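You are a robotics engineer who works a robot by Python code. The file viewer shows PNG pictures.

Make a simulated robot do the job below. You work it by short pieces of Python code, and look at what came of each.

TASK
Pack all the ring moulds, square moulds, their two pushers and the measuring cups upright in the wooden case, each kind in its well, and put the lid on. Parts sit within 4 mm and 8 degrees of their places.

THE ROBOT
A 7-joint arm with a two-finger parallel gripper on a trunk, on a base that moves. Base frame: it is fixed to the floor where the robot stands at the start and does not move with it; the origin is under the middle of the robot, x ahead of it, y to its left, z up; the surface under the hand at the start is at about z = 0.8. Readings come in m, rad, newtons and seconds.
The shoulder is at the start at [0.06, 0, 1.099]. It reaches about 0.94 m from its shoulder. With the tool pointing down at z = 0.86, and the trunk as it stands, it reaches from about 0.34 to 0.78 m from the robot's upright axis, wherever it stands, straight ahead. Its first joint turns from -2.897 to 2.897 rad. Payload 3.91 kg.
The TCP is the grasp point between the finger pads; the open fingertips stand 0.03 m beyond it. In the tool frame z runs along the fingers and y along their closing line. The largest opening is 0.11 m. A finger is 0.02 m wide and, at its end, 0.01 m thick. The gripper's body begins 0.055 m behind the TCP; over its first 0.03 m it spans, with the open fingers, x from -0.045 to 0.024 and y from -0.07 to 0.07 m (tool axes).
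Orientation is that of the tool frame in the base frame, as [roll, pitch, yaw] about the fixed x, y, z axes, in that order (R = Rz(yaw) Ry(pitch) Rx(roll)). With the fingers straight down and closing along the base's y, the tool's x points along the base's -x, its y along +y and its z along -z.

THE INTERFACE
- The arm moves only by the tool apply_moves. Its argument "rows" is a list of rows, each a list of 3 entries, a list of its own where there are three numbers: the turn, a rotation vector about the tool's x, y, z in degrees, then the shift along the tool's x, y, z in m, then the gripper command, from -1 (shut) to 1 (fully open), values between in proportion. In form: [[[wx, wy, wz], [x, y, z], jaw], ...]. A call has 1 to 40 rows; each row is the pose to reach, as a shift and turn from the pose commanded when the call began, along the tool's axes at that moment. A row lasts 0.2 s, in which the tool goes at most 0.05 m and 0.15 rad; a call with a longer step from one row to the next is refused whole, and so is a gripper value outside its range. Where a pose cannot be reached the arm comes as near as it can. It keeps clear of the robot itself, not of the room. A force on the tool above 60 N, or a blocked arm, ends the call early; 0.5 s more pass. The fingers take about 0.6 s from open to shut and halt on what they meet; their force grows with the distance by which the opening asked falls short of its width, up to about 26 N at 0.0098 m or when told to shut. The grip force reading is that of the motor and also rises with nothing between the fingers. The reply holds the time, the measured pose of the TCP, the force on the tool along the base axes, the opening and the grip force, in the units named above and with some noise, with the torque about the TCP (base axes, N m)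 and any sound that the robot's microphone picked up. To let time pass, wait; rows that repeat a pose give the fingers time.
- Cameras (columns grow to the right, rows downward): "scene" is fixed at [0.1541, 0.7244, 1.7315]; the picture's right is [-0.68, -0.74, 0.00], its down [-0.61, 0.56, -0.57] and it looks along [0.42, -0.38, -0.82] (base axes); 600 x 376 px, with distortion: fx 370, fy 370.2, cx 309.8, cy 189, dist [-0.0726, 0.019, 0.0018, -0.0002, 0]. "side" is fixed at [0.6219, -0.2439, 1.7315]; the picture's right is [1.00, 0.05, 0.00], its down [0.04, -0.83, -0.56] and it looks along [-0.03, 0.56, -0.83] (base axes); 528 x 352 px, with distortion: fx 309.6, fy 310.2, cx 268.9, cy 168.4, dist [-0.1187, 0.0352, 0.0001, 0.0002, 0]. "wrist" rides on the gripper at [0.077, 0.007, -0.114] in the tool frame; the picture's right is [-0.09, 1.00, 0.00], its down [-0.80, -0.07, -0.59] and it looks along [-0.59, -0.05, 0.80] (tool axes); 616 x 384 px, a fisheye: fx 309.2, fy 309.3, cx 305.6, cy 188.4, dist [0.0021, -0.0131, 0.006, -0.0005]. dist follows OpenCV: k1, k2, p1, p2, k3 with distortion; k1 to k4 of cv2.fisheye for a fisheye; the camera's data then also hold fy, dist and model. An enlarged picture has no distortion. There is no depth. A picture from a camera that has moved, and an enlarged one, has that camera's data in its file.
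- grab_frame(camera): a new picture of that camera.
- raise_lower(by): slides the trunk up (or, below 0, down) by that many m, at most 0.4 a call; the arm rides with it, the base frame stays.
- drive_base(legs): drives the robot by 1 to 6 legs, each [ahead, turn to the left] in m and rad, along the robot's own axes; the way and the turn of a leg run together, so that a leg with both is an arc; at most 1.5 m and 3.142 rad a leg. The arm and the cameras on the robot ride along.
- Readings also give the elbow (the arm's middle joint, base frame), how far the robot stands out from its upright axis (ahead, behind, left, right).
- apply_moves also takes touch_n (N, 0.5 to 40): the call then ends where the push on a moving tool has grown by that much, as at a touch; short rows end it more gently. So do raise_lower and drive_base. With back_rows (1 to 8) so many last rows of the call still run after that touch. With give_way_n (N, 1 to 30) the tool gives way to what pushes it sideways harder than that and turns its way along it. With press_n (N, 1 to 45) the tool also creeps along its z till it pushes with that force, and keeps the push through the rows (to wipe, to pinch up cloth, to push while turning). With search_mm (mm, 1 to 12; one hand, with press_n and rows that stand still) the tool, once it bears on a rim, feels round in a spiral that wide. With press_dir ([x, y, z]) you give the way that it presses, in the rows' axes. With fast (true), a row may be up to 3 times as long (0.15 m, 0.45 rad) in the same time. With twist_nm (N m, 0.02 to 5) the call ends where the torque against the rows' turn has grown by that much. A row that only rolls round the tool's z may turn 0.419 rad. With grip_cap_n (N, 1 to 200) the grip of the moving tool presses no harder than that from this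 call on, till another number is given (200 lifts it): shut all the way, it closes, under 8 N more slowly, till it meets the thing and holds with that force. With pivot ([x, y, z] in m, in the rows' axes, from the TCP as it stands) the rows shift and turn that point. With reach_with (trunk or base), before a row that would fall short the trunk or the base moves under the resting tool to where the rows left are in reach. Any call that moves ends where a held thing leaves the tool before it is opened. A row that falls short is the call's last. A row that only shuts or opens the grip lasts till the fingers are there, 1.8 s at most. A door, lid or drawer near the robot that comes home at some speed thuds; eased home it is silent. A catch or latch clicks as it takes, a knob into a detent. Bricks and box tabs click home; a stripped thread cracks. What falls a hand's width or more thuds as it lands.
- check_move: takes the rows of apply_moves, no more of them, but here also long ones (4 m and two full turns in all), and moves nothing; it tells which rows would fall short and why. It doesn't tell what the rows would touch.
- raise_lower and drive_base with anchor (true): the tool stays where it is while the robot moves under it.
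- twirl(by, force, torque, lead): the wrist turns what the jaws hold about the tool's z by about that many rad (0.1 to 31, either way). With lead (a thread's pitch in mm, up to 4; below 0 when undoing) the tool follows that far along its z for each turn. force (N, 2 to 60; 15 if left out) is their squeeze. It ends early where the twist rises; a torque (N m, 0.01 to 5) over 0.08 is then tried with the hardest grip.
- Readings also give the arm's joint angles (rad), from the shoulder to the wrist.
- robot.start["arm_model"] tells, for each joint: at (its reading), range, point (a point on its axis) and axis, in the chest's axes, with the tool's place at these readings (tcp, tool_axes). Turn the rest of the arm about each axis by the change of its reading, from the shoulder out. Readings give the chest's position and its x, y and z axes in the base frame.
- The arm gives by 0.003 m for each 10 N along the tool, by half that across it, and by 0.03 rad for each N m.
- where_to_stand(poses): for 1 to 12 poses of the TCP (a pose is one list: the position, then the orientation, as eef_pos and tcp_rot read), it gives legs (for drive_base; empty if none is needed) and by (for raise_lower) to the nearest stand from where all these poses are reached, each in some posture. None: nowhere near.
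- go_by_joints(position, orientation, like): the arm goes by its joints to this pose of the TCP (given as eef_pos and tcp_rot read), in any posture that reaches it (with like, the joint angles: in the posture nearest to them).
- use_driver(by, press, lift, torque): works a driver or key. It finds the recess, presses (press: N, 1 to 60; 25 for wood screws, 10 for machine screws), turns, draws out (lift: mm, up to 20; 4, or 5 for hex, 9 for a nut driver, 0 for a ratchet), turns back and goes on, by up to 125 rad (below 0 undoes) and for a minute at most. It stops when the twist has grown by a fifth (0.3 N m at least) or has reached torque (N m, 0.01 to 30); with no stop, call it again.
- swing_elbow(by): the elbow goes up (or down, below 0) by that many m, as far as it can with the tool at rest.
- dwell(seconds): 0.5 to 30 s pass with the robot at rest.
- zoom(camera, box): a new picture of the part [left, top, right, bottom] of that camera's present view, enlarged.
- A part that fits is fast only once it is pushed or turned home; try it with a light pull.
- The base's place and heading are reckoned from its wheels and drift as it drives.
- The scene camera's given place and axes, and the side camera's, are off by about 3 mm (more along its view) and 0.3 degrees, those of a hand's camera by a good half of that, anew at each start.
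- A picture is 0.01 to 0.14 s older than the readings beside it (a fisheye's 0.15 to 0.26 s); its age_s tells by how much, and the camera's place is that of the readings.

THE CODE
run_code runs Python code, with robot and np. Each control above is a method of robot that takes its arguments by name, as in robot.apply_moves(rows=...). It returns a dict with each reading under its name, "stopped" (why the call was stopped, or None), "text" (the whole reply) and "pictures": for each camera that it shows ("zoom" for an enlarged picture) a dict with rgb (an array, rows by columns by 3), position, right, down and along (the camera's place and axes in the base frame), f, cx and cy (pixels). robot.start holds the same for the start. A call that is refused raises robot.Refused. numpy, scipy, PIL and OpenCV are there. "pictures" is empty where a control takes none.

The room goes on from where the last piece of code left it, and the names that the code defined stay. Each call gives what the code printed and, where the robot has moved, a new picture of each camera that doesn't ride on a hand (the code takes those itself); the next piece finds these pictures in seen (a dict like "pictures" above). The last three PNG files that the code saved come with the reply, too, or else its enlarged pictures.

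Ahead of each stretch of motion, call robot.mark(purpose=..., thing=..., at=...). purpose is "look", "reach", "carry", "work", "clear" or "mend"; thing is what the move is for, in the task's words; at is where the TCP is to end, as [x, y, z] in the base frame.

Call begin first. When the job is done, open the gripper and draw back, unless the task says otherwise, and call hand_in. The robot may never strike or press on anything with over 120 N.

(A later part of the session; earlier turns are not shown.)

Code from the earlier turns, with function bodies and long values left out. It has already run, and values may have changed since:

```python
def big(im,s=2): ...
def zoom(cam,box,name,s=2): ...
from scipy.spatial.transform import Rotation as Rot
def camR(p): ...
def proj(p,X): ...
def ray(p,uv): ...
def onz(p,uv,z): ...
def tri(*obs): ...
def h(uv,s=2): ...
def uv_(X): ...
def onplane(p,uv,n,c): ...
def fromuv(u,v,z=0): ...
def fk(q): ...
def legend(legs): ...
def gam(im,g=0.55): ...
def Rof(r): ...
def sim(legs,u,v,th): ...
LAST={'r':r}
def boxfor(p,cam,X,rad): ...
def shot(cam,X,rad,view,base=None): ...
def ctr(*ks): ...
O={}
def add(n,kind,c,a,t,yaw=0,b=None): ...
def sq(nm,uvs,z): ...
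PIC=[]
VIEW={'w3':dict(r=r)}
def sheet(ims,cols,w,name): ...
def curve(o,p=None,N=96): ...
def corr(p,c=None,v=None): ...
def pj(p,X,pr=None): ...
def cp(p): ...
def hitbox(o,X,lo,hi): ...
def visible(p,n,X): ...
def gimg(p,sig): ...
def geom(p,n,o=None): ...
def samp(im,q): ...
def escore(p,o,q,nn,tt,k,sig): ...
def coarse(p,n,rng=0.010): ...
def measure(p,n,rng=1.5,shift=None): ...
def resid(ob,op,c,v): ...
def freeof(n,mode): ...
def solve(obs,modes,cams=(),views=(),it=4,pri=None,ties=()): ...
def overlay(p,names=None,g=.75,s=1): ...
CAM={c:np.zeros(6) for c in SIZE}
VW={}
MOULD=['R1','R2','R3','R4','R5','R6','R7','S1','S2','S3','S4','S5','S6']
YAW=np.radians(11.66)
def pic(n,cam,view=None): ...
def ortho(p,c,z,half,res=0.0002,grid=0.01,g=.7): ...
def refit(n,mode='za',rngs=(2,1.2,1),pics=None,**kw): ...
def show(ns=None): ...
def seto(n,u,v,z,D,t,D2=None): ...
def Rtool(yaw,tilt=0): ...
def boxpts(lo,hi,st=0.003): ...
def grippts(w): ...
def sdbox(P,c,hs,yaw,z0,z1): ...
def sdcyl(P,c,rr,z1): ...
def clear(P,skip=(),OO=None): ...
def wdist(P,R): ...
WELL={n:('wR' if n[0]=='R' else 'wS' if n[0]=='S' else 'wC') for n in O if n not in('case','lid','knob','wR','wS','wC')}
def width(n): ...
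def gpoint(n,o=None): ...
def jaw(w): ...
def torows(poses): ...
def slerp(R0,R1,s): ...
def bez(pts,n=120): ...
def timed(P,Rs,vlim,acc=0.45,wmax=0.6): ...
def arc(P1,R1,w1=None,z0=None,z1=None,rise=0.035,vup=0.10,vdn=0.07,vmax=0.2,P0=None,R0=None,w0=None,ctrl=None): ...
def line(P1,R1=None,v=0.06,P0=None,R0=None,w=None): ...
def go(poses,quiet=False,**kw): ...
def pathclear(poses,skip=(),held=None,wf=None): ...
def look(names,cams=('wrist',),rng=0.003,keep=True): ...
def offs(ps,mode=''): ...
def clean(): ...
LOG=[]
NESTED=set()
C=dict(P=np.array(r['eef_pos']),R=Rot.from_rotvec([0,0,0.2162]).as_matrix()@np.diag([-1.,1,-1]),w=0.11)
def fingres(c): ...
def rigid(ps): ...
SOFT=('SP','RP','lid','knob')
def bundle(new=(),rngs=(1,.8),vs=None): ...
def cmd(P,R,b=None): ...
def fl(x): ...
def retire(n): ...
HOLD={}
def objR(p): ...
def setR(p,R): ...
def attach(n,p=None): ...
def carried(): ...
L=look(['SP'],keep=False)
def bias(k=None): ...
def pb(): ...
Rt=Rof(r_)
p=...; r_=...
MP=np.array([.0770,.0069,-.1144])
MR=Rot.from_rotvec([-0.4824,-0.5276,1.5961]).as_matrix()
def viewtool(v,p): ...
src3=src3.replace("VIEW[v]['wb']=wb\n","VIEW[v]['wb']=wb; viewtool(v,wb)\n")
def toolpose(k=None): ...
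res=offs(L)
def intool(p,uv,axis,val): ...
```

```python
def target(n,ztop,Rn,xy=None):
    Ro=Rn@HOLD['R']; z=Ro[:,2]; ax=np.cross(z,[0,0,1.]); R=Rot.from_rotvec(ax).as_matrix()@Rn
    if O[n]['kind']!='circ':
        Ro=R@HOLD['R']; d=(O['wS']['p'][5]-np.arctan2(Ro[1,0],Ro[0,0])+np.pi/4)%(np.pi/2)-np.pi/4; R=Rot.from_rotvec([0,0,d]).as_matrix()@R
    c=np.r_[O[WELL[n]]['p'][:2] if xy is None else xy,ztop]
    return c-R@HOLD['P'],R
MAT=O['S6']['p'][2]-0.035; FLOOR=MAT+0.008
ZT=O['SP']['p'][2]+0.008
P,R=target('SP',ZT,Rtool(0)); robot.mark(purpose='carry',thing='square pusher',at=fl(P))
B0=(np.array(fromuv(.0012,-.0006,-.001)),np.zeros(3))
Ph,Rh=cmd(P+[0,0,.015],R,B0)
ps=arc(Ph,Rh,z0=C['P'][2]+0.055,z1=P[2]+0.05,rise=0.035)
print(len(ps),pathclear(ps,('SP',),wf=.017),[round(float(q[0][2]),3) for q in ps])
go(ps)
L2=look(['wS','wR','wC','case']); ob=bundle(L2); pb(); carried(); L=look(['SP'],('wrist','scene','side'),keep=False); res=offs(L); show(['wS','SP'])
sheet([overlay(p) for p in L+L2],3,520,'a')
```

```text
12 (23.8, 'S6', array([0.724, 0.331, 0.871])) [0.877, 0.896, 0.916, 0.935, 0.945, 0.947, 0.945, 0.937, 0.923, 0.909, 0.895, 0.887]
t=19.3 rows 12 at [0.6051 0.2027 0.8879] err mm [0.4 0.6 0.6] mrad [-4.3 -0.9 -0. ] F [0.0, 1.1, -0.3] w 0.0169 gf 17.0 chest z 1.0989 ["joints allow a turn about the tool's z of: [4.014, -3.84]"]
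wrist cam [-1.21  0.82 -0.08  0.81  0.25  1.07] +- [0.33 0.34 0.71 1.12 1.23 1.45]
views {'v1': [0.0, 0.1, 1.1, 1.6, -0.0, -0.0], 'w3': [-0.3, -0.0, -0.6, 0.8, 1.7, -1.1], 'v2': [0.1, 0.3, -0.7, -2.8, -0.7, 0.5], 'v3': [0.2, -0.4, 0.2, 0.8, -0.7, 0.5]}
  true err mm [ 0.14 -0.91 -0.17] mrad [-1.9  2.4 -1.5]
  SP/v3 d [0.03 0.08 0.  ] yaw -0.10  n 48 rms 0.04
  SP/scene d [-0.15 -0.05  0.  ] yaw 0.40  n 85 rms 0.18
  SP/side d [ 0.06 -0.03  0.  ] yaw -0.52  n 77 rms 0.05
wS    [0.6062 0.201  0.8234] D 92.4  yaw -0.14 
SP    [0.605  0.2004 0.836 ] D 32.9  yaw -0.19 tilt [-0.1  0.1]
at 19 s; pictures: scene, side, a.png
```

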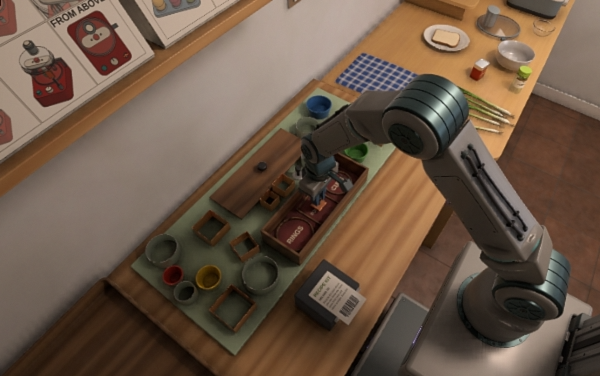

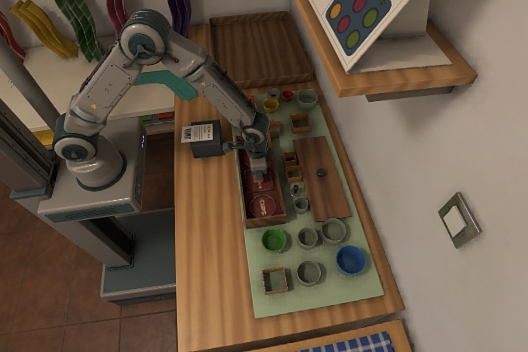

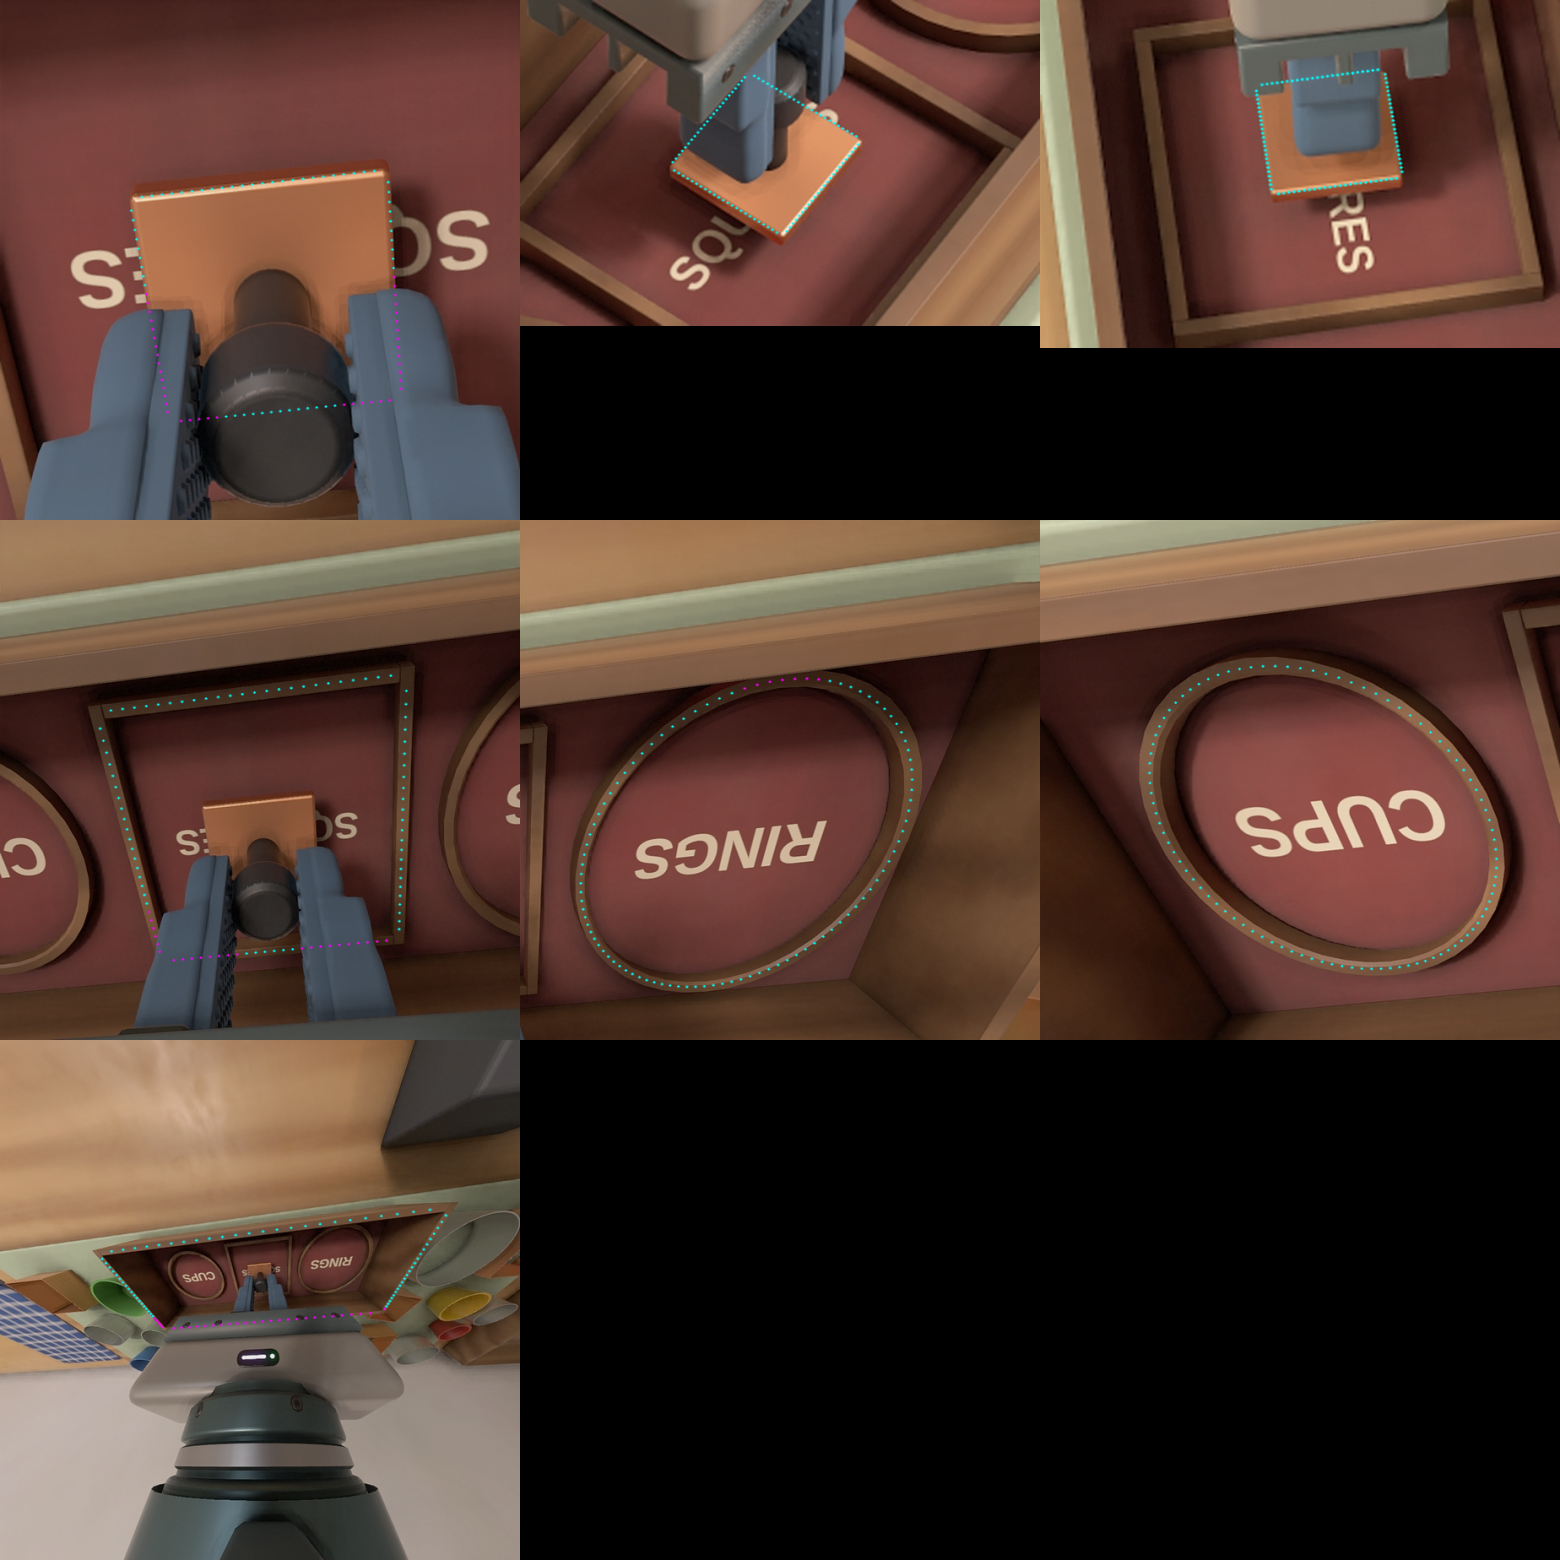

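```python
attach('SP',res['SP','wrist'])
P,R=target('SP',O['SP_m2']['p'][2]+0.008,Rtool(0)); P,R=cmd(P,R)
go(line(P,R,v=0.035))
L2=look(['wS','wR','wC']); ob=bundle(L2); pb(); carried(); L=look(['SP'],('wrist','scene','side'),keep=False); res=offs(L); show(['wS','SP','SP_m2'])
```

```text
in hand [-0.19 -0.51 51.13]
t=20.2 rows 3 at [0.6075 0.2026 0.8727] err mm [1.8 0.1 1.3] mrad [-4.2  1.5 -4.7] F [0.4, 0.2, -0.2] w 0.0169 gf 17.0 chest z 1.0989 ["joints allow a turn about the tool's z of: [4.014, -3.84]"]
wrist cam [-1.21  0.81 -0.05  0.75  0.25  1.14] +- [0.33 0.33 0.71 1.08 1.18 1.41]
views {'w3': [-0.3, 0.2, -0.8, 0.8, 1.8, -1.3], 'v2': [0.3, 0.5, -0.9, -2.7, -0.8, 0.4], 'v3': [0.3, -0.2, -0.1, 0.8, -0.7, 0.3], 'v4': [-0.4, -0.9, 0.9, -0.2, -0.0, 0.6]}
  true err mm [ 0.83 -0.29  1.62] mrad [-4.2  4.5 -4.9]
  SP/v4 d [ 0.01 -0.    0.  ] yaw -0.07  n 47 rms 0.04
  SP/scene d [-1.06  0.8   0.  ] yaw 0.09  n 88 rms 0.08
  SP/side d [-0.45 -1.03  0.  ] yaw -0.40  n 73 rms 0.04
wS    [0.6063 0.2012 0.8231] D 92.4  yaw -0.16 
SP    [0.6068 0.2015 0.8219] D 32.9  yaw -0.33 tilt [-0.2  0.1]
SP_m2 [0.7253 0.3285 0.8118] D 32.9  yaw -0.02
at 20 s; pictures: scene, side, 206_zoom.png, 207_zoom.png, 208_zoom.png
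```

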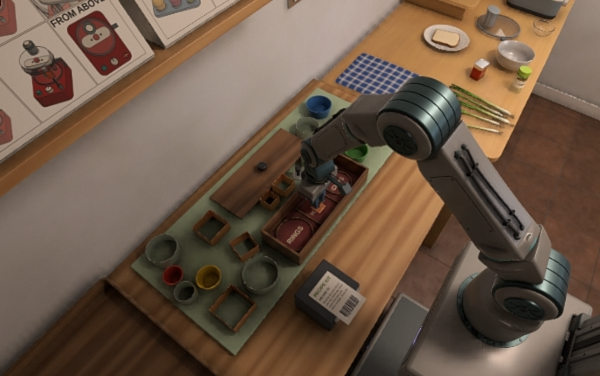

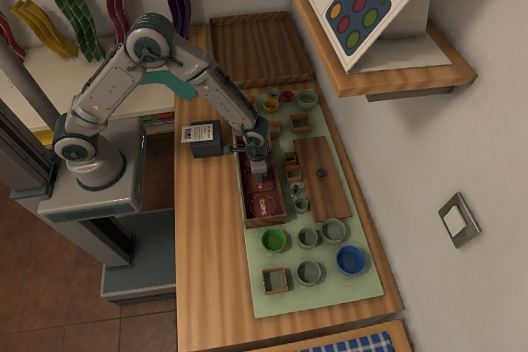

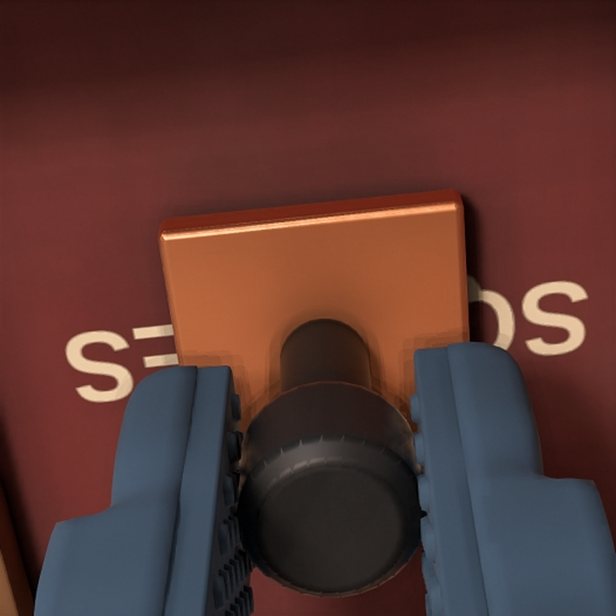

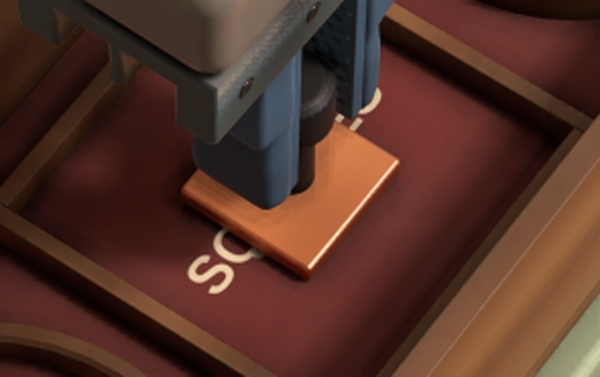

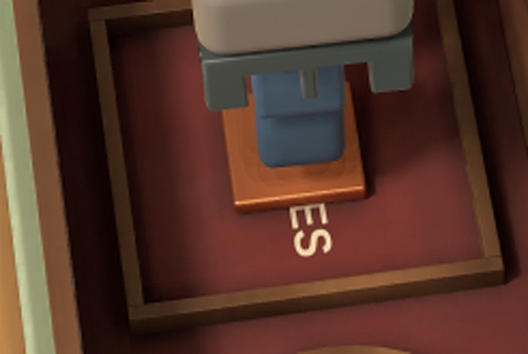

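```python
def ease(ps,d=0.0007):
    """a short last step, so that the arm has settled when the picture is taken"""
    P,R,w=ps[-1]; Q=ps[-2][0] if len(ps)>1 else C['P']; e=Q-P; L=np.linalg.norm(e)
    return ps[:-1]+[(P+e/L*min(d,L*.3),R,w),(P,R,w)]
NAME=dict(SP='square pusher',RP='round pusher',blue='blue measuring cup',green='green measuring cup',yel='yellow measuring cup',red='red measuring cup')
def name(n): return NAME.get(n) or ('%s mould, %d mm'%('ring' if n[0]=='R' else 'square',round(1000*width(n)/4)*4))
def release(extra=0.008):
    n=HOLD['n']; robot.mark(purpose='clear',thing=name(n),at=fl(C['P']))
    r=go([(C['P'],C['R'],min(.11,LAST['r']['grip_width']+extra))]); NESTED.add(n); O[n]['packed']=True; HOLD.clear(); return r
BM=(fromuv(.001,-.0005,0.),np.zeros(3))
def grasp_pose(n,yaw,tilt=0,depth=0.016,dx=0):
    R=Rtool(yaw,tilt); top=O[n]['p'][:3].copy()
    if n in('RP','SP'): top[2]=MAT+0.042
    return top+R[:,0]*dx-R[:,2]*(0.03-depth),R
def plan_pick(n,yaw,tilt=0,depth=0.016,dx=0,extra=0.012,z0=0.905,up=0.045,rise=0.03,b=None,stop=0):
    G,R=grasp_pose(n,yaw,tilt,depth,dx); P,Rc=cmd(G+[0,0,stop],R,b or BM)
    ps=ease(arc(P,Rc,min(.11,width(n)+extra),z0=z0,z1=G[2]+up,rise=rise))
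    ck=robot.check_move(rows=torows(ps))['text']
    print(n,len(ps),'rows; clearance',pathclear(ps),'|',ck[:200],'| wrist dist %.3f'%wdist(G,R))
    return ps,G
def do_pick(n,ps,G,sq=0.005):
    robot.mark(purpose='reach',thing=name(n),at=fl(G))
    return go(ps+[(ps[-1][0],ps[-1][1],width(n)-sq)])
O['SP']['p'][2]=O['SP_m2']['p'][2]+.008; O['SP']['mode']=''
release(0.012)
ps,G=plan_pick('S6',-0.1,extra=0.010)
do_pick('S6',ps,G)
def after_pick(n,near,prev=None):
    retire(n); L2=look(near); bundle(L2); pb()
    O[n]['p'][:]=O[n+'_m%d'%len(LOG)]['p']
    L=look([n],keep=False); res=offs(L); attach(n,res[n,'wrist']); HOLD['z0']=O[n]['p'][2]; HOLD['src']=n+'_m%d'%len(LOG); carried()
    L3=[]
    if prev: L3=look([prev],('scene','side'),keep=False); rr=offs(L3); print('  from well:',{k[1]:(1000*uv_(np.r_[v[:2]-O[WELL[prev]]['p'][:2],0]))[:2].round(1) for k,v in rr.items()})
    sheet([overlay(p) for p in L+L3],3,500,'a'); clean()
after_pick('S6',['S5','S4','R7'],'SP')
```

```text
t=20.8 rows 1 at [0.6051 0.2039 0.8715] err mm [-0.6  1.4  0.1] mrad [ 1.9 -3.7 -3.7] F [-0.8, -0.5, -0.4] w 0.0287 gf 0.1 chest z 1.0988 ['mean force: [0.27, -0.12, 0.18]', "joints allow a turn about the tool's z of: [4.014, -3.84]"]
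S6 12 rows; clearance (4.5, 'S6', array([0.729, 0.269, 0.864])) | every row is in reach | wrist dist 0.628
t=23.9 rows 13 at [0.7291 0.2681 0.8565] err mm [ 0.1 -0.6  0.1] mrad [-0.6 -3.  -2.2] F [-0.6, -1.0, -0.1] w 0.0393 gf 11.2 chest z 1.097 ["joints allow a turn about the tool's z of: [3.491, -3.491]"]
wrist cam [-1.3   0.86 -0.03  1.05  0.75  0.9 ] +- [0.32 0.33 0.71 1.04 1.13 1.36]
views {'v2': [-0.3, 0.3, -0.8, -2.9, -0.7, -0.0], 'v3': [-0.1, -0.2, 0.0, 0.8, -0.6, -0.1], 'v4': [-0.7, -0.9, 1.0, -0.2, 0.1, 0.2], 'v6': [1.8, 0.2, -0.0, 0.9, -0.3, 2.5]}
  true err mm [ 0.76 -0.68 -1.41] mrad [ 0.3 -0.5  0.7]
  S6/v6 d [ 0.25 -0.19  0.  ] yaw 0.13  n 61 rms 0.04
  in hand [ 0.18 -0.1  12.27]
  SP/scene d [-0.79 -0.11  0.  ] yaw -0.53  n 88 rms 0.06
  SP/side d [-0.72  0.22  0.  ] yaw -0.41  n 91 rms 0.06
  from well: {'scene': array([0.1, 0.1]), 'side': array([0.2, 0.5])}
at 24 s; pictures: scene, side, a.png
```

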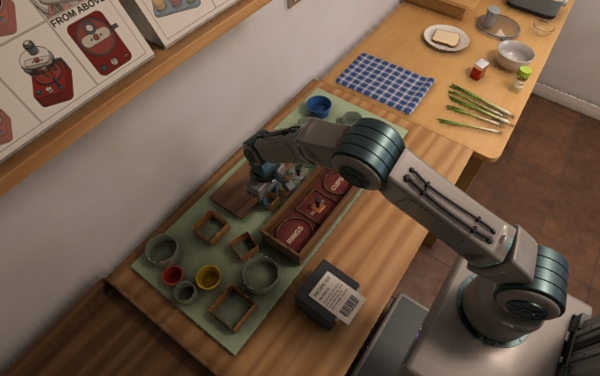

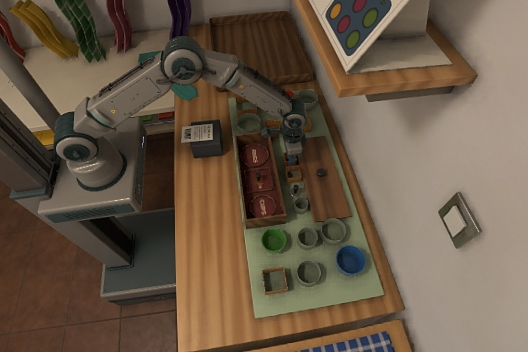

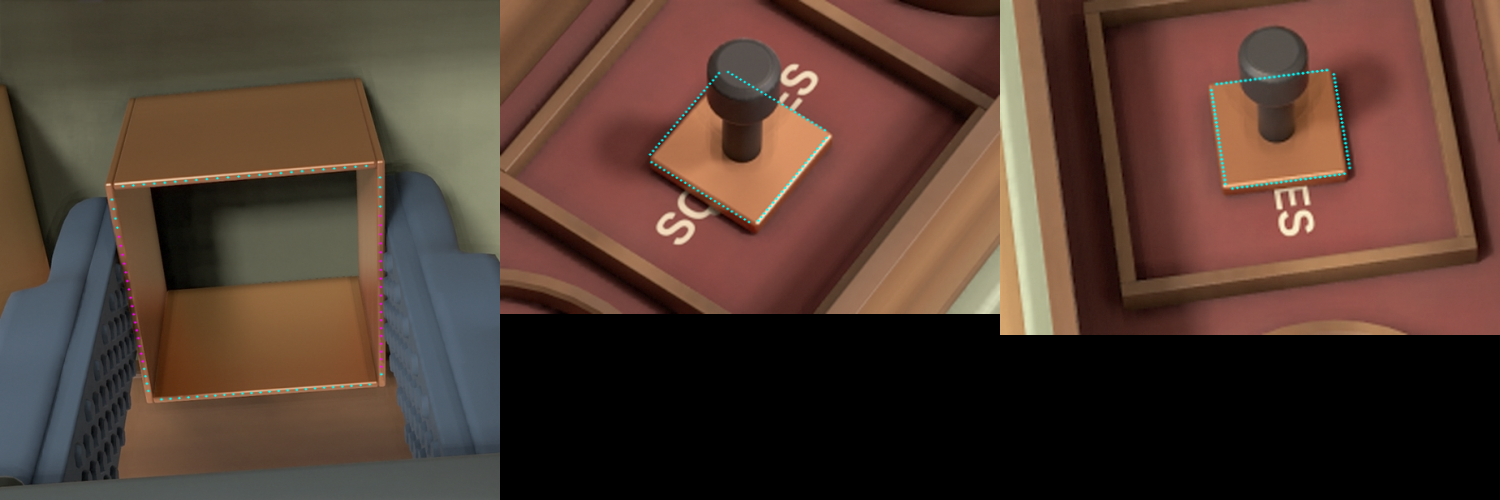

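```python
HGT={n:.035 for n in MOULD}; HGT.update(blue=.040,green=.036,yel=.032,red=.028)
_vis0=visible if 'occl' not in globals() else _vis0
def occl(): return [(n,O[n]['kind'],O[n]['p'].copy(),HGT[n],n not in MOULD) for n in HGT]+[(n,'circ',np.r_[O[n]['p'][:2],O[n]['p'][2]+.038,.009,0,0,0,0],.036,True) for n in('SP','RP')]
def visible(p,n,X):
    ok=_vis0(p,n,X); pos=corr(p)[0]; base=n.split('_')[0]
    for m,kind,q,H,solid in p.get('occ',()):
        if m==base or q[2]<X[:,2].min()+.002: continue
        zs=np.linspace(q[2],np.maximum(q[2]-H,X[:,2]+.002),10); t=(zs-pos[2])/(X[:,2]-pos[2]); d=pos[:2]+t[...,None]*(X[:,:2]-pos[:2])-q[:2]
        if kind=='circ': s=np.linalg.norm(d,axis=-1)-q[3]
        else: c,s_=np.cos(q[5]),np.sin(q[5]); s=np.maximum(abs(d[...,0]*c+d[...,1]*s_),abs(-d[...,0]*s_+d[...,1]*c))-q[3]
        ok&=~((s.min(0)<.002)&((s.max(0)>-.002)|solid))
    return ok
def look(names,cams=('wrist',),keep=True):
    v='v%d'%len(LOG); out=[]
    if v not in VIEW:
        VIEW[v]=dict(r={k:x for k,x in LAST['r'].items() if k!='pictures'}); wb=robot.grab_frame(camera='wrist')['pictures']['wrist']; VIEW[v]['wb']=wb; viewtool(v,wb)
    wb=VIEW[v]['wb']
    if HOLD: carried()
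    for n in names:
        o=O[n]; rad=max(o['p'][3:5] if o['kind']=='rect' else o['p'][3:4])*(1.45 if o['kind']=='sq' else 1.1)+0.008
        for cam in cams:
            p=shot(cam,o['p'][:3],rad,v if cam=='wrist' else cam,wb if cam=='wrist' else None)
            if p is None: continue
            p['objs']=[n]; p['tag']=v; p['occ']=occl()
            if geom(p,n)[-1].sum()<20: continue
            out.append(p)
            if keep: PIC.append(p)
    return out
def settle(n,rr):
    """put the packed part into the map where the fixed cameras see it"""
    if rr: O[n]['p'][[0,1,5]]=np.mean([v[[0,1,5]] for v in rr.values()],0); O[n]['p'][6:]=0
O['SP']['p'][:2]=O['wS']['p'][:2]+fromuv(.00015,.0003)[:2]
def zfinal(n): return O[HOLD['src']]['p'][2]+0.008
def plan_carry(n,Rn,gap,rise=0.022,z0=None,b=None):
    P,R=target(n,zfinal(n),Rn); Ph,Rh=cmd(P+[0,0,gap],R,b or BM)
    lift=O['case']['p'][2]+0.006-MAT
    ps=ease(arc(Ph,Rh,z0=C['P'][2]+(z0 or lift-0.012),z1=P[2]+max(gap+0.012,0.055),rise=rise+.012))
    # clearance of the held part's lower edge on the way
    o=O[n]; Hh=HGT.get(n,.004); X=curve(o,N=48)[0]; X=np.concatenate([X,X-[0,0,Hh/2],X-[0,0,Hh]]); Pt,Rt=toolpose(); Y=(X-Pt)@Rt; m=(999,)
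    prev=(C['P'],C['R'])
    for q in ps:
        for s in(.33,.67,1):
            W=Y@slerp(prev[1],q[1],s).T+prev[0]+s*(q[0]-prev[0])
            c=[c for c in clear(W,(n,WELL[n])+tuple(k for k in NESTED if WELL[k]==WELL[n])) if c[1]!='mat'][0]
            if c[0]<m[0]: m=c+(uv_(W.mean(0)).round(3),)
        prev=q
    ck=robot.check_move(rows=torows(ps))['text']
    print(n,len(ps),'rows; hand',pathclear(ps,(n,),wf=width(n)),'part',m,'|',ck[:200])
    return ps,P
def do_carry(n,ps,P):
    robot.mark(purpose='carry',thing=name(n),at=fl(P)); return go(ps)
def check_held(n,near=('wS','wR','wC'),cams=('wrist','scene','side'),mode=''):
    L2=look(near); bundle(L2); pb(); carried(); L=look([n],cams,keep=False); res=offs(L,mode); attach(n,res[n,'wrist']); carried()
    d=O[n]['p'][:3]-np.r_[O[WELL[n]]['p'][:2],zfinal(n)]; print('  from its place mm',(1000*uv_(d)).round(2),'yaw %.2f'%np.degrees((O[n]['p'][5]-O['wS']['p'][5])),'tilt',np.degrees(O[n]['p'][6:]).round(2))
    sheet([overlay(p) for p in L+L2],3,420,'a'); clean()
ps,P=plan_carry('S6',Rtool(0),0.012)
do_carry('S6',ps,P); check_held('S6')
```

```text
S6 13 rows; hand (11.4, 'S5', array([0.729, 0.269, 0.862])) part (11.5, 'lid', array([0.729, 0.269, 0.831])) | every row is in reach
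t=26.9 rows 13 at [0.6059 0.2012 0.8746] err mm [ 0.8 -0.6 -0.4] mrad [-0.9 -2.5 -0.6] F [-0.2, 0.0, -0.6] w 0.0393 gf 11.3 chest z 1.0975 ["joints allow a turn about the tool's z of: [4.014, -3.84]"]
wrist cam [-1.3   0.8  -0.05  0.66  0.73  1.11] +- [0.32 0.33 0.71 0.99 1.1  1.33]
views {'v3': [-0.1, -0.2, 0.0, 0.7, -0.5, 0.1], 'v4': [-0.7, -0.8, 1.1, -0.2, 0.2, 0.4], 'v6': [1.8, 0.2, -0.0, 0.9, -0.2, 2.8], 'v7': [0.1, -0.2, -0.2, 0.3, -0.9, -1.0]}
  true err mm [ 0.15 -0.61 -0.57] mrad [-1.  -0.  -0.5]
  S6/v7 d [-0.05 -0.03  0.  ] yaw 0.01  n 62 rms 0.04
  S6/scene d [-0.09 -0.29  0.  ] yaw 0.08  n 66 rms 0.05
  S6/side d [ 0.1 -0.8  0. ] yaw 0.51  n 62 rms 0.21
  in hand [ 0.23 -0.14 12.27]
  from its place mm [-0.86 -0.2  11.35] yaw -0.02 tilt [-0.06 -0.01]
at 27 s; pictures: scene, side, a.png
```

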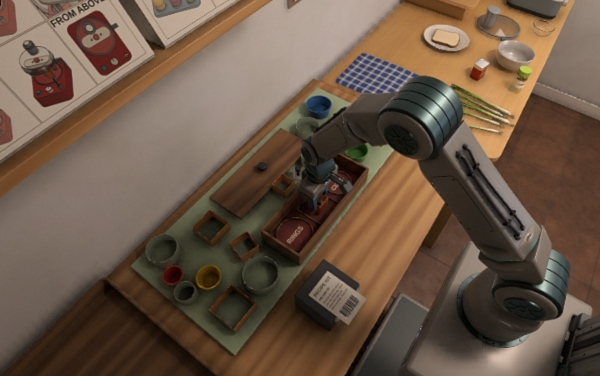

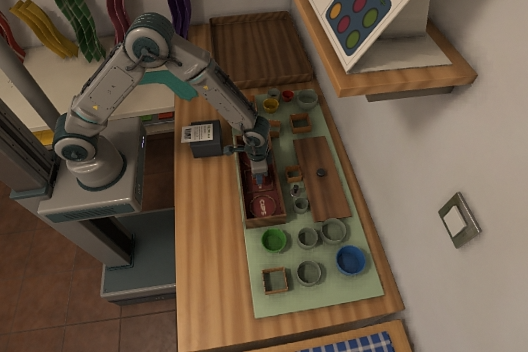

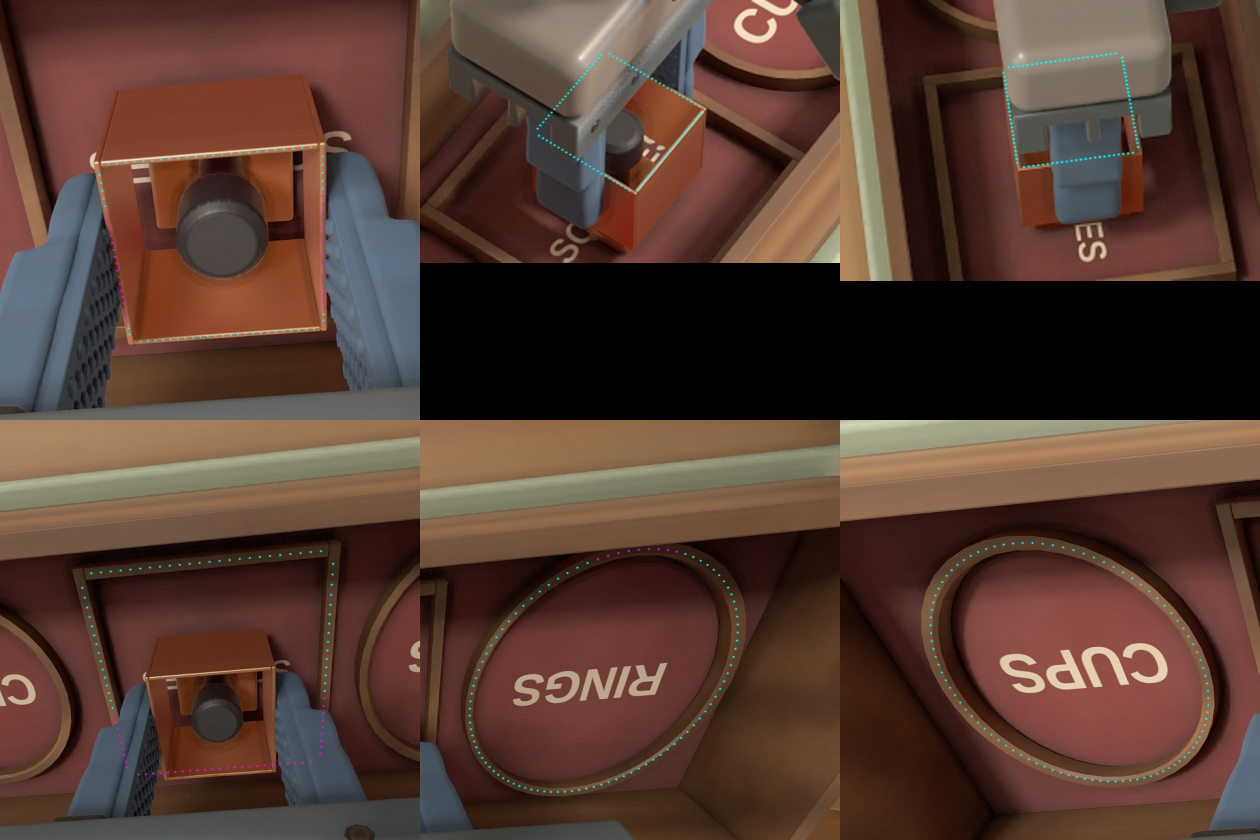

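```python
def lower(n,Rn,v=0.04,dz=0.,touch=None,xy=None):
    P,R=target(n,zfinal(n)+dz,Rn,xy); Pc,Rc=cmd(P,R)
    # the sideways correction is made in the first few millimetres
    ps=line(Pc,Rc,v=v); z0=C['P'][2]; out=[]
    for q in ps:
        s=min(1,(z0-q[0][2])/0.006); out.append((np.r_[C['P'][:2]+s*(Pc[:2]-C['P'][:2]),q[0][2]],slerp(C['R'],Rc,s),q[2]))
    r=go(ease(out,0.0005),**({'touch_n':touch} if touch else {}))
    return r
def ok_down(n,tol=1.6,dz=0.):
    d=O[n]['p'][:3]-np.r_[O[WELL[n]]['p'][:2],zfinal(n)+dz]; return np.hypot(*d[:2])*1000<tol and abs(d[2])<0.0018 and not LAST['r']['stopped']
def put(n,extra=0.008):
    z=zfinal(n); release(extra); O[n]['p'][2]=z; O[n]['p'][6:]=0; O[n]['mode']=''
def after_pick(n,near,prev=None):
    retire(n); L2=look(near); bundle(L2); pb()
    O[n]['p'][:]=O[n+'_m%d'%len(LOG)]['p']
    L=look([n],keep=False); res=offs(L); attach(n,res[n,'wrist']); HOLD['src']=n+'_m%d'%len(LOG); carried()
    L3=[]
    if prev:
        L3=look([prev],('scene','side'),keep=False); rr=offs(L3); settle(prev,rr)
        print('  from well:',{k[1]:(1000*uv_(np.r_[v[:2]-O[WELL[prev]]['p'][:2],0]))[:2].round(1) for k,v in rr.items()})
    sheet([overlay(p) for p in L+L3],3,420,'b'); clean()
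BW=(fromuv(.0003,-.0006,-.0004),np.zeros(3))
BM=(fromuv(.001,-.0006,-.001),np.zeros(3))
lower('S6',Rtool(0)); check_held('S6',cams=('wrist',))
assert ok_down('S6')
put('S6')
ps,G=plan_pick('S5',-0.1); do_pick('S5',ps,G); after_pick('S5',['S4','R7','R5'],'S6')
```

```text
t=27.8 rows 3 at [0.6072 0.2009 0.865 ] err mm [ 1.3 -1.1  1.4] mrad [-1.9 -2.5 -1. ] F [-0.9, 1.8, 2.1] w 0.0393 gf 12.4 chest z 1.0989 ["joints allow a turn about the tool's z of: [4.014, -3.84]"]
wrist cam [-1.28  0.76 -0.05  0.38  0.62  1.  ] +- [0.32 0.32 0.71 0.95 1.08 1.31]
views {'v4': [-0.8, -1.0, 1.2, -0.1, 0.3, 0.5], 'v6': [1.8, 0.2, 0.1, 1.0, -0.1, 2.9], 'v7': [0.0, -0.3, -0.1, 0.4, -0.8, -0.9], 'v8': [0.5, 0.7, -0.5, -0.9, -0.8, -0.6]}
  true err mm [-0.12 -0.59 -0.36] mrad [-0.5 -0.4  0.6]
  S6/v8 d [0.01 0.96 0.  ] yaw 0.00  n 75 rms 0.05
  in hand [ 0.22  0.83 12.27]
  from its place mm [-0.21  1.11  0.17] yaw 0.05 tilt [ 0.04 -0.01]
t=28.4 rows 1 at [0.6056 0.2016 0.8631] err mm [-0.3 -0.5 -0.5] mrad [-1.9 -2.5 -1. ] F [-1.1, -0.5, -0.3] w 0.0472 gf 0.0 chest z 1.0988 ['mean force: [-0.23, 0.49, 0.91]', "joints allow a turn about the tool's z of: [4.014, -3.84]"]
S5 12 rows; clearance (3.4, 'S6', array([0.606, 0.202, 0.869])) | every row is in reach | wrist dist 0.628
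t=31.5 rows 13 at [0.7282 0.2026 0.857 ] err mm [ 0.  -0.8 -0.7] mrad [-0.6 -3.  -0.2] F [-0.8, 0.5, 0.3] w 0.0475 gf 10.0 chest z 1.0985 ["joints allow a turn about the tool's z of: [3.665, -3.491]"]
wrist cam [-1.32  0.73 -0.07  0.18  0.85  0.76] +- [0.31 0.32 0.71 0.9  1.03 1.27]
views {'v6': [1.6, 0.2, 0.2, 1.1, -0.1, 2.7], 'v7': [-0.0, -0.2, -0.0, 0.5, -0.7, -0.9], 'v8': [0.4, 0.8, -0.4, -0.8, -0.8, -0.6], 'v10': [0.8, -0.7, -0.5, -0.4, -0.7, 1.0]}
  true err mm [ 0.14 -0.17 -1.42] mrad [1.1 1.5 1.6]
  S5/v10 d [-0.31  0.27  0.  ] yaw 0.16  n 81 rms 0.03
  in hand [-0.3  -0.03 13.33]
  S6/scene d [ 0.03 -1.9   0.  ] yaw -0.01  n 96 rms 0.03
  S6/side d [ 0.18 -1.56  0.  ] yaw 0.13  n 96 rms 0.04
  from well: {'scene': array([-0. , -0.9]), 'side': array([ 0.1, -0.6])}
at 32 s; pictures: scene, side, a.png, b.png
```

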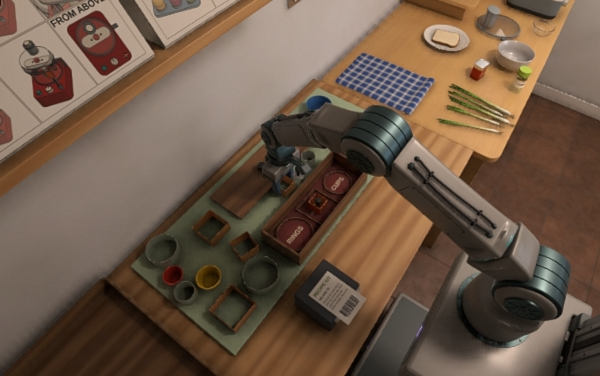

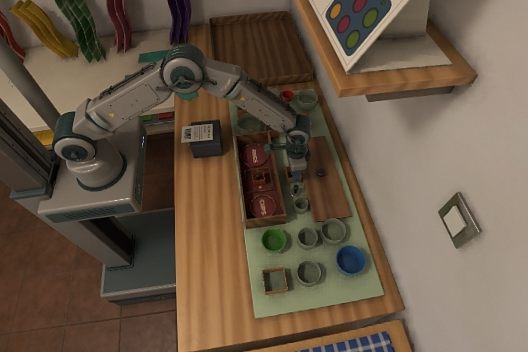

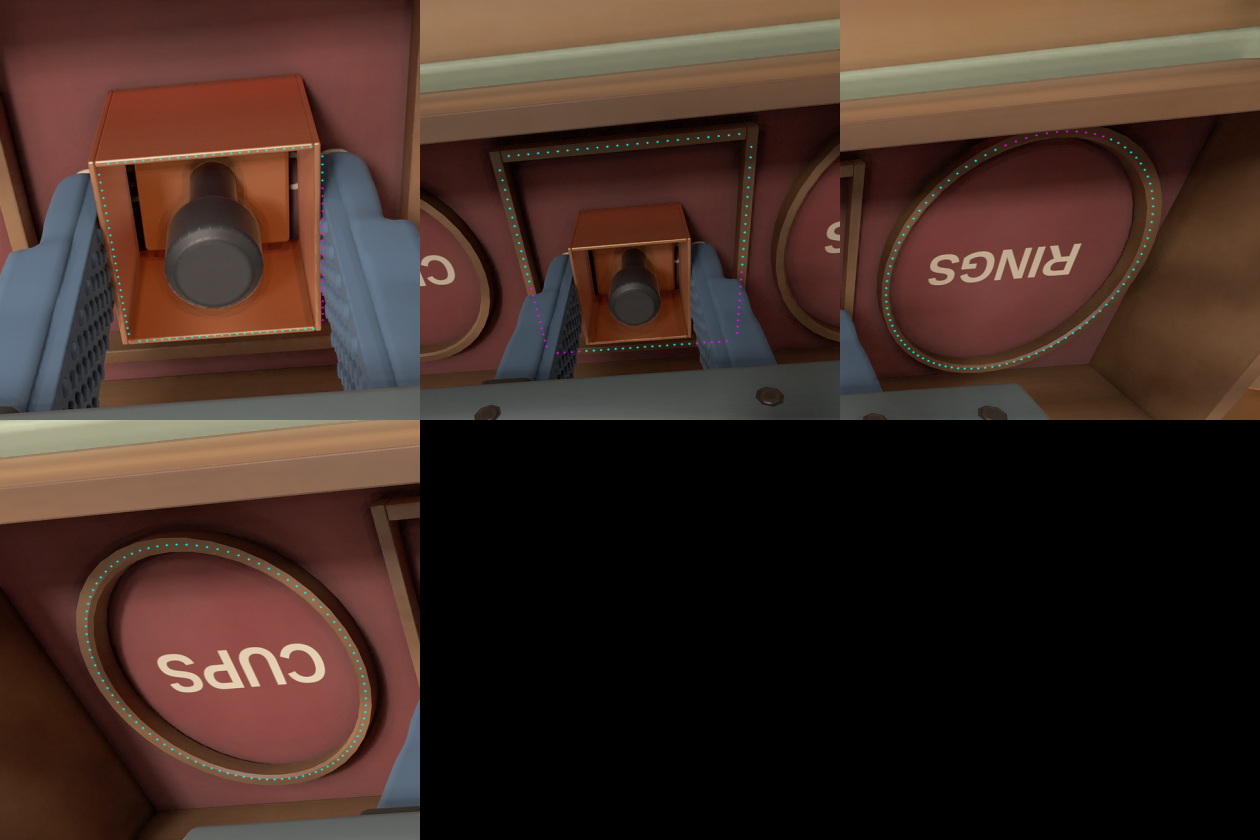

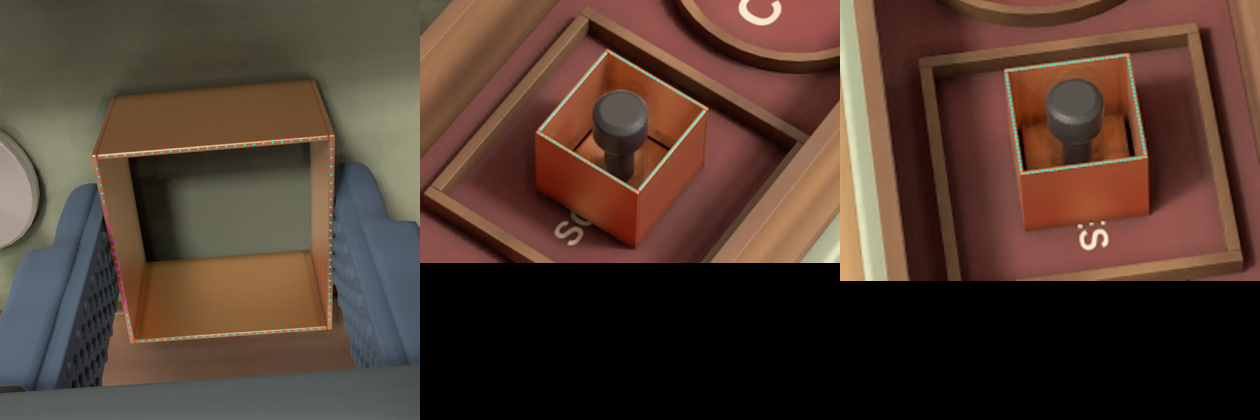

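```python
def check_held(n,near=('wS','wR','wC'),mode='',tag='a'):
    L2=look(near); bundle(L2); pb(); carried(); L=look([n],keep=False); p0=O[n]['p'].copy(); old=HOLD['P'].copy()
    for rng in (.6,.5):
        ob=measure(L[0],n,rng); solve([ob],{n:mode})
    attach(n); print('  in-hand change',(1000*(HOLD['P']-old)).round(2),'n',len(ob['i']),'rms %.2f'%ob['rms']); carried()
    d=O[n]['p'][:3]-np.r_[O[WELL[n]]['p'][:2],zfinal(n)]; print('  from its place mm',(1000*uv_(d)).round(2),'yaw %.2f'%np.degrees((O[n]['p'][5]-O['wS']['p'][5])),'tilt',np.degrees(O[n]['p'][6:]).round(2))
    sheet([overlay(p) for p in L+L2[:2]],3,420,tag); clean()
    return ob['rms']<0.15 and len(ob['i'])>30
def bundle(new=(),rngs=(1,.8),vs=None,verbose=False):
    ids={id(p) for p in new}
    for k,rng in enumerate(rngs):
        ob=[]
        for p in PIC:
            if k==0 and id(p) in ids: ob+=rigid([p])
            elif k==0 and 'ob' in p: ob.append(p['ob'])
            elif id(p) in ids or 'ob' not in p or vs=='all': p['ob']=measure(p,p['objs'][0],rng); ob.append(p['ob'])
            else: ob.append(p['ob'])
        ob=[o for o in ob if o]
        for o in ob:
            if o['n'].split('_')[0] in SOFT: o['w']=0.1
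        used={o['n'] for o in ob}; md={n:O[n].get('mode','za') for n in used}
        mo=[n for n in used if n.split('_')[0] in MOULD and O[n].get('mode','za')=='za']
        sd=solve(ob,md,['scene','side','wrist'],sorted({o['p']['view'] for o in ob if o['p']['cam']=='wrist'}),ties=[(mo,2,.0001),(['wR','wS','wC'],2,.0001)],it=2)
    if new: print('  view',(1000*VW[new[0]['view']]).round(1) if new[0]['view'] in VW else '',[(p['objs'][0],len(p['ob']['i']),round(float(p['ob'].get('rms',-1)),2)) for p in new if p.get('ob')])
    return ob
ps,P=plan_carry('S5',Rtool(0),0.041,b=BW)
do_carry('S5',ps,P); check_held('S5')
```

```text
S5 11 rows; hand (19.2, 'RP', array([0.728, 0.203, 0.863])) part (7.6, 'lid', array([0.728, 0.203, 0.831])) | every row is in reach
t=34.2 rows 11 at [0.6056 0.2024 0.9058] err mm [0.5 0.5 0.1] mrad [-1.7 -4.5  0.5] F [0.2, 0.1, -1.9] w 0.0475 gf 10.9 chest z 1.0985 ["joints allow a turn about the tool's z of: [4.014, -3.84]"]
  view [ 0.2 -0.6 -1.2 -1.2 -0.9  0.4] [('wS', 54, 0.11), ('wR', 91, 0.11), ('wC', 96, 0.1)]
  true err mm [-0.42 -0.33 -0.59] mrad [-0.5 -1.7 -0.4]
  in hand [-0.27 -0.09 13.33]
  in-hand change [ 0.03 -0.06 -0.  ] n 82 rms 0.02
  from its place mm [-0.7   0.12 40.66] yaw -0.02 tilt [-0.01 -0.1 ]
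at 34 s; pictures: scene, side, a.png
```

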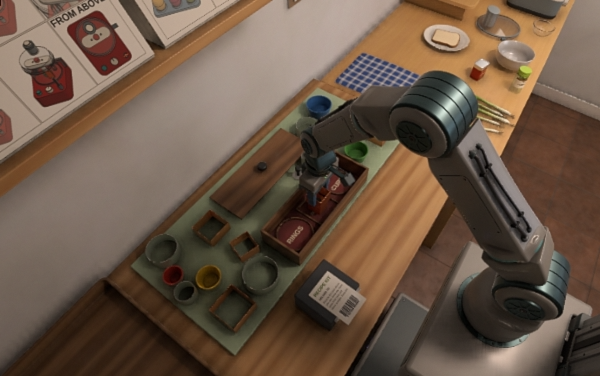

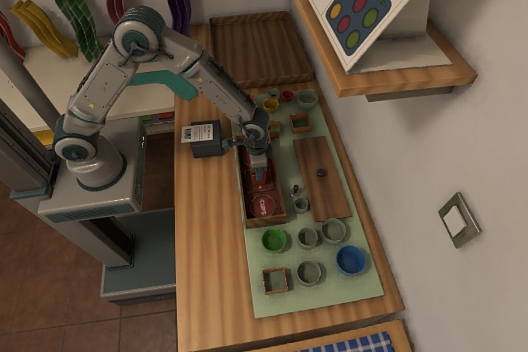

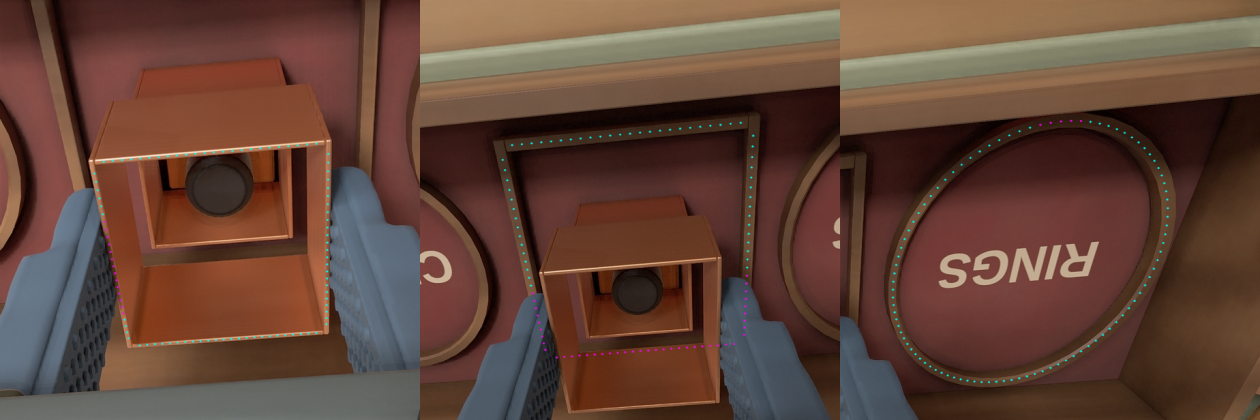

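```python
lower('S5',Rtool(0)); good=check_held('S5'); assert good and ok_down('S5')
put('S5')
yw=np.degrees(O['S4']['p'][5]-YAW)
for dx in (-.008,-.011,-.014):
    G,R=grasp_pose('S4',yw,dx=dx); print(dx,clear(grippts(width('S4')+.01)@R.T+G)[:3])
ps,G=plan_pick('S4',yw,dx=-.012,extra=.010,up=.06)
```

```text
t=35.7 rows 7 at [0.6055 0.2018 0.8651] err mm [-0.3  0.   0. ] mrad [-2.3 -6.2  0.1] F [-0.2, 0.3, 0.0] w 0.0475 gf 10.3 chest z 1.0989 ["joints allow a turn about the tool's z of: [4.014, -3.84]"]
  view [ 0.3  0.8  1.2 -0.2  0.3 -0.6] [('wS', 50, 0.05), ('wR', 79, 0.3), ('wC', 82, 0.09)]
  true err mm [ 0.26 -0.81  1.92] mrad [-3.2 -2.1 -0.7]
  in hand [-0.29 -0.14 13.33]
  in-hand change [-0.02 -0.05  0.  ] n 79 rms 0.02
  from its place mm [ 0.72 -0.46  2.71] yaw -0.05 tilt [-0.15 -0.06]
Traceback (most recent call last):
  File "code43", line 2, in <module>
    lower('S5',Rtool(0)); good=check_held('S5'); assert good and ok_down('S5')
                                                        ^^^^^^^^^^^^^^^^^^^^^^
AssertionError
at 36 s; pictures: scene, side, a.png
```

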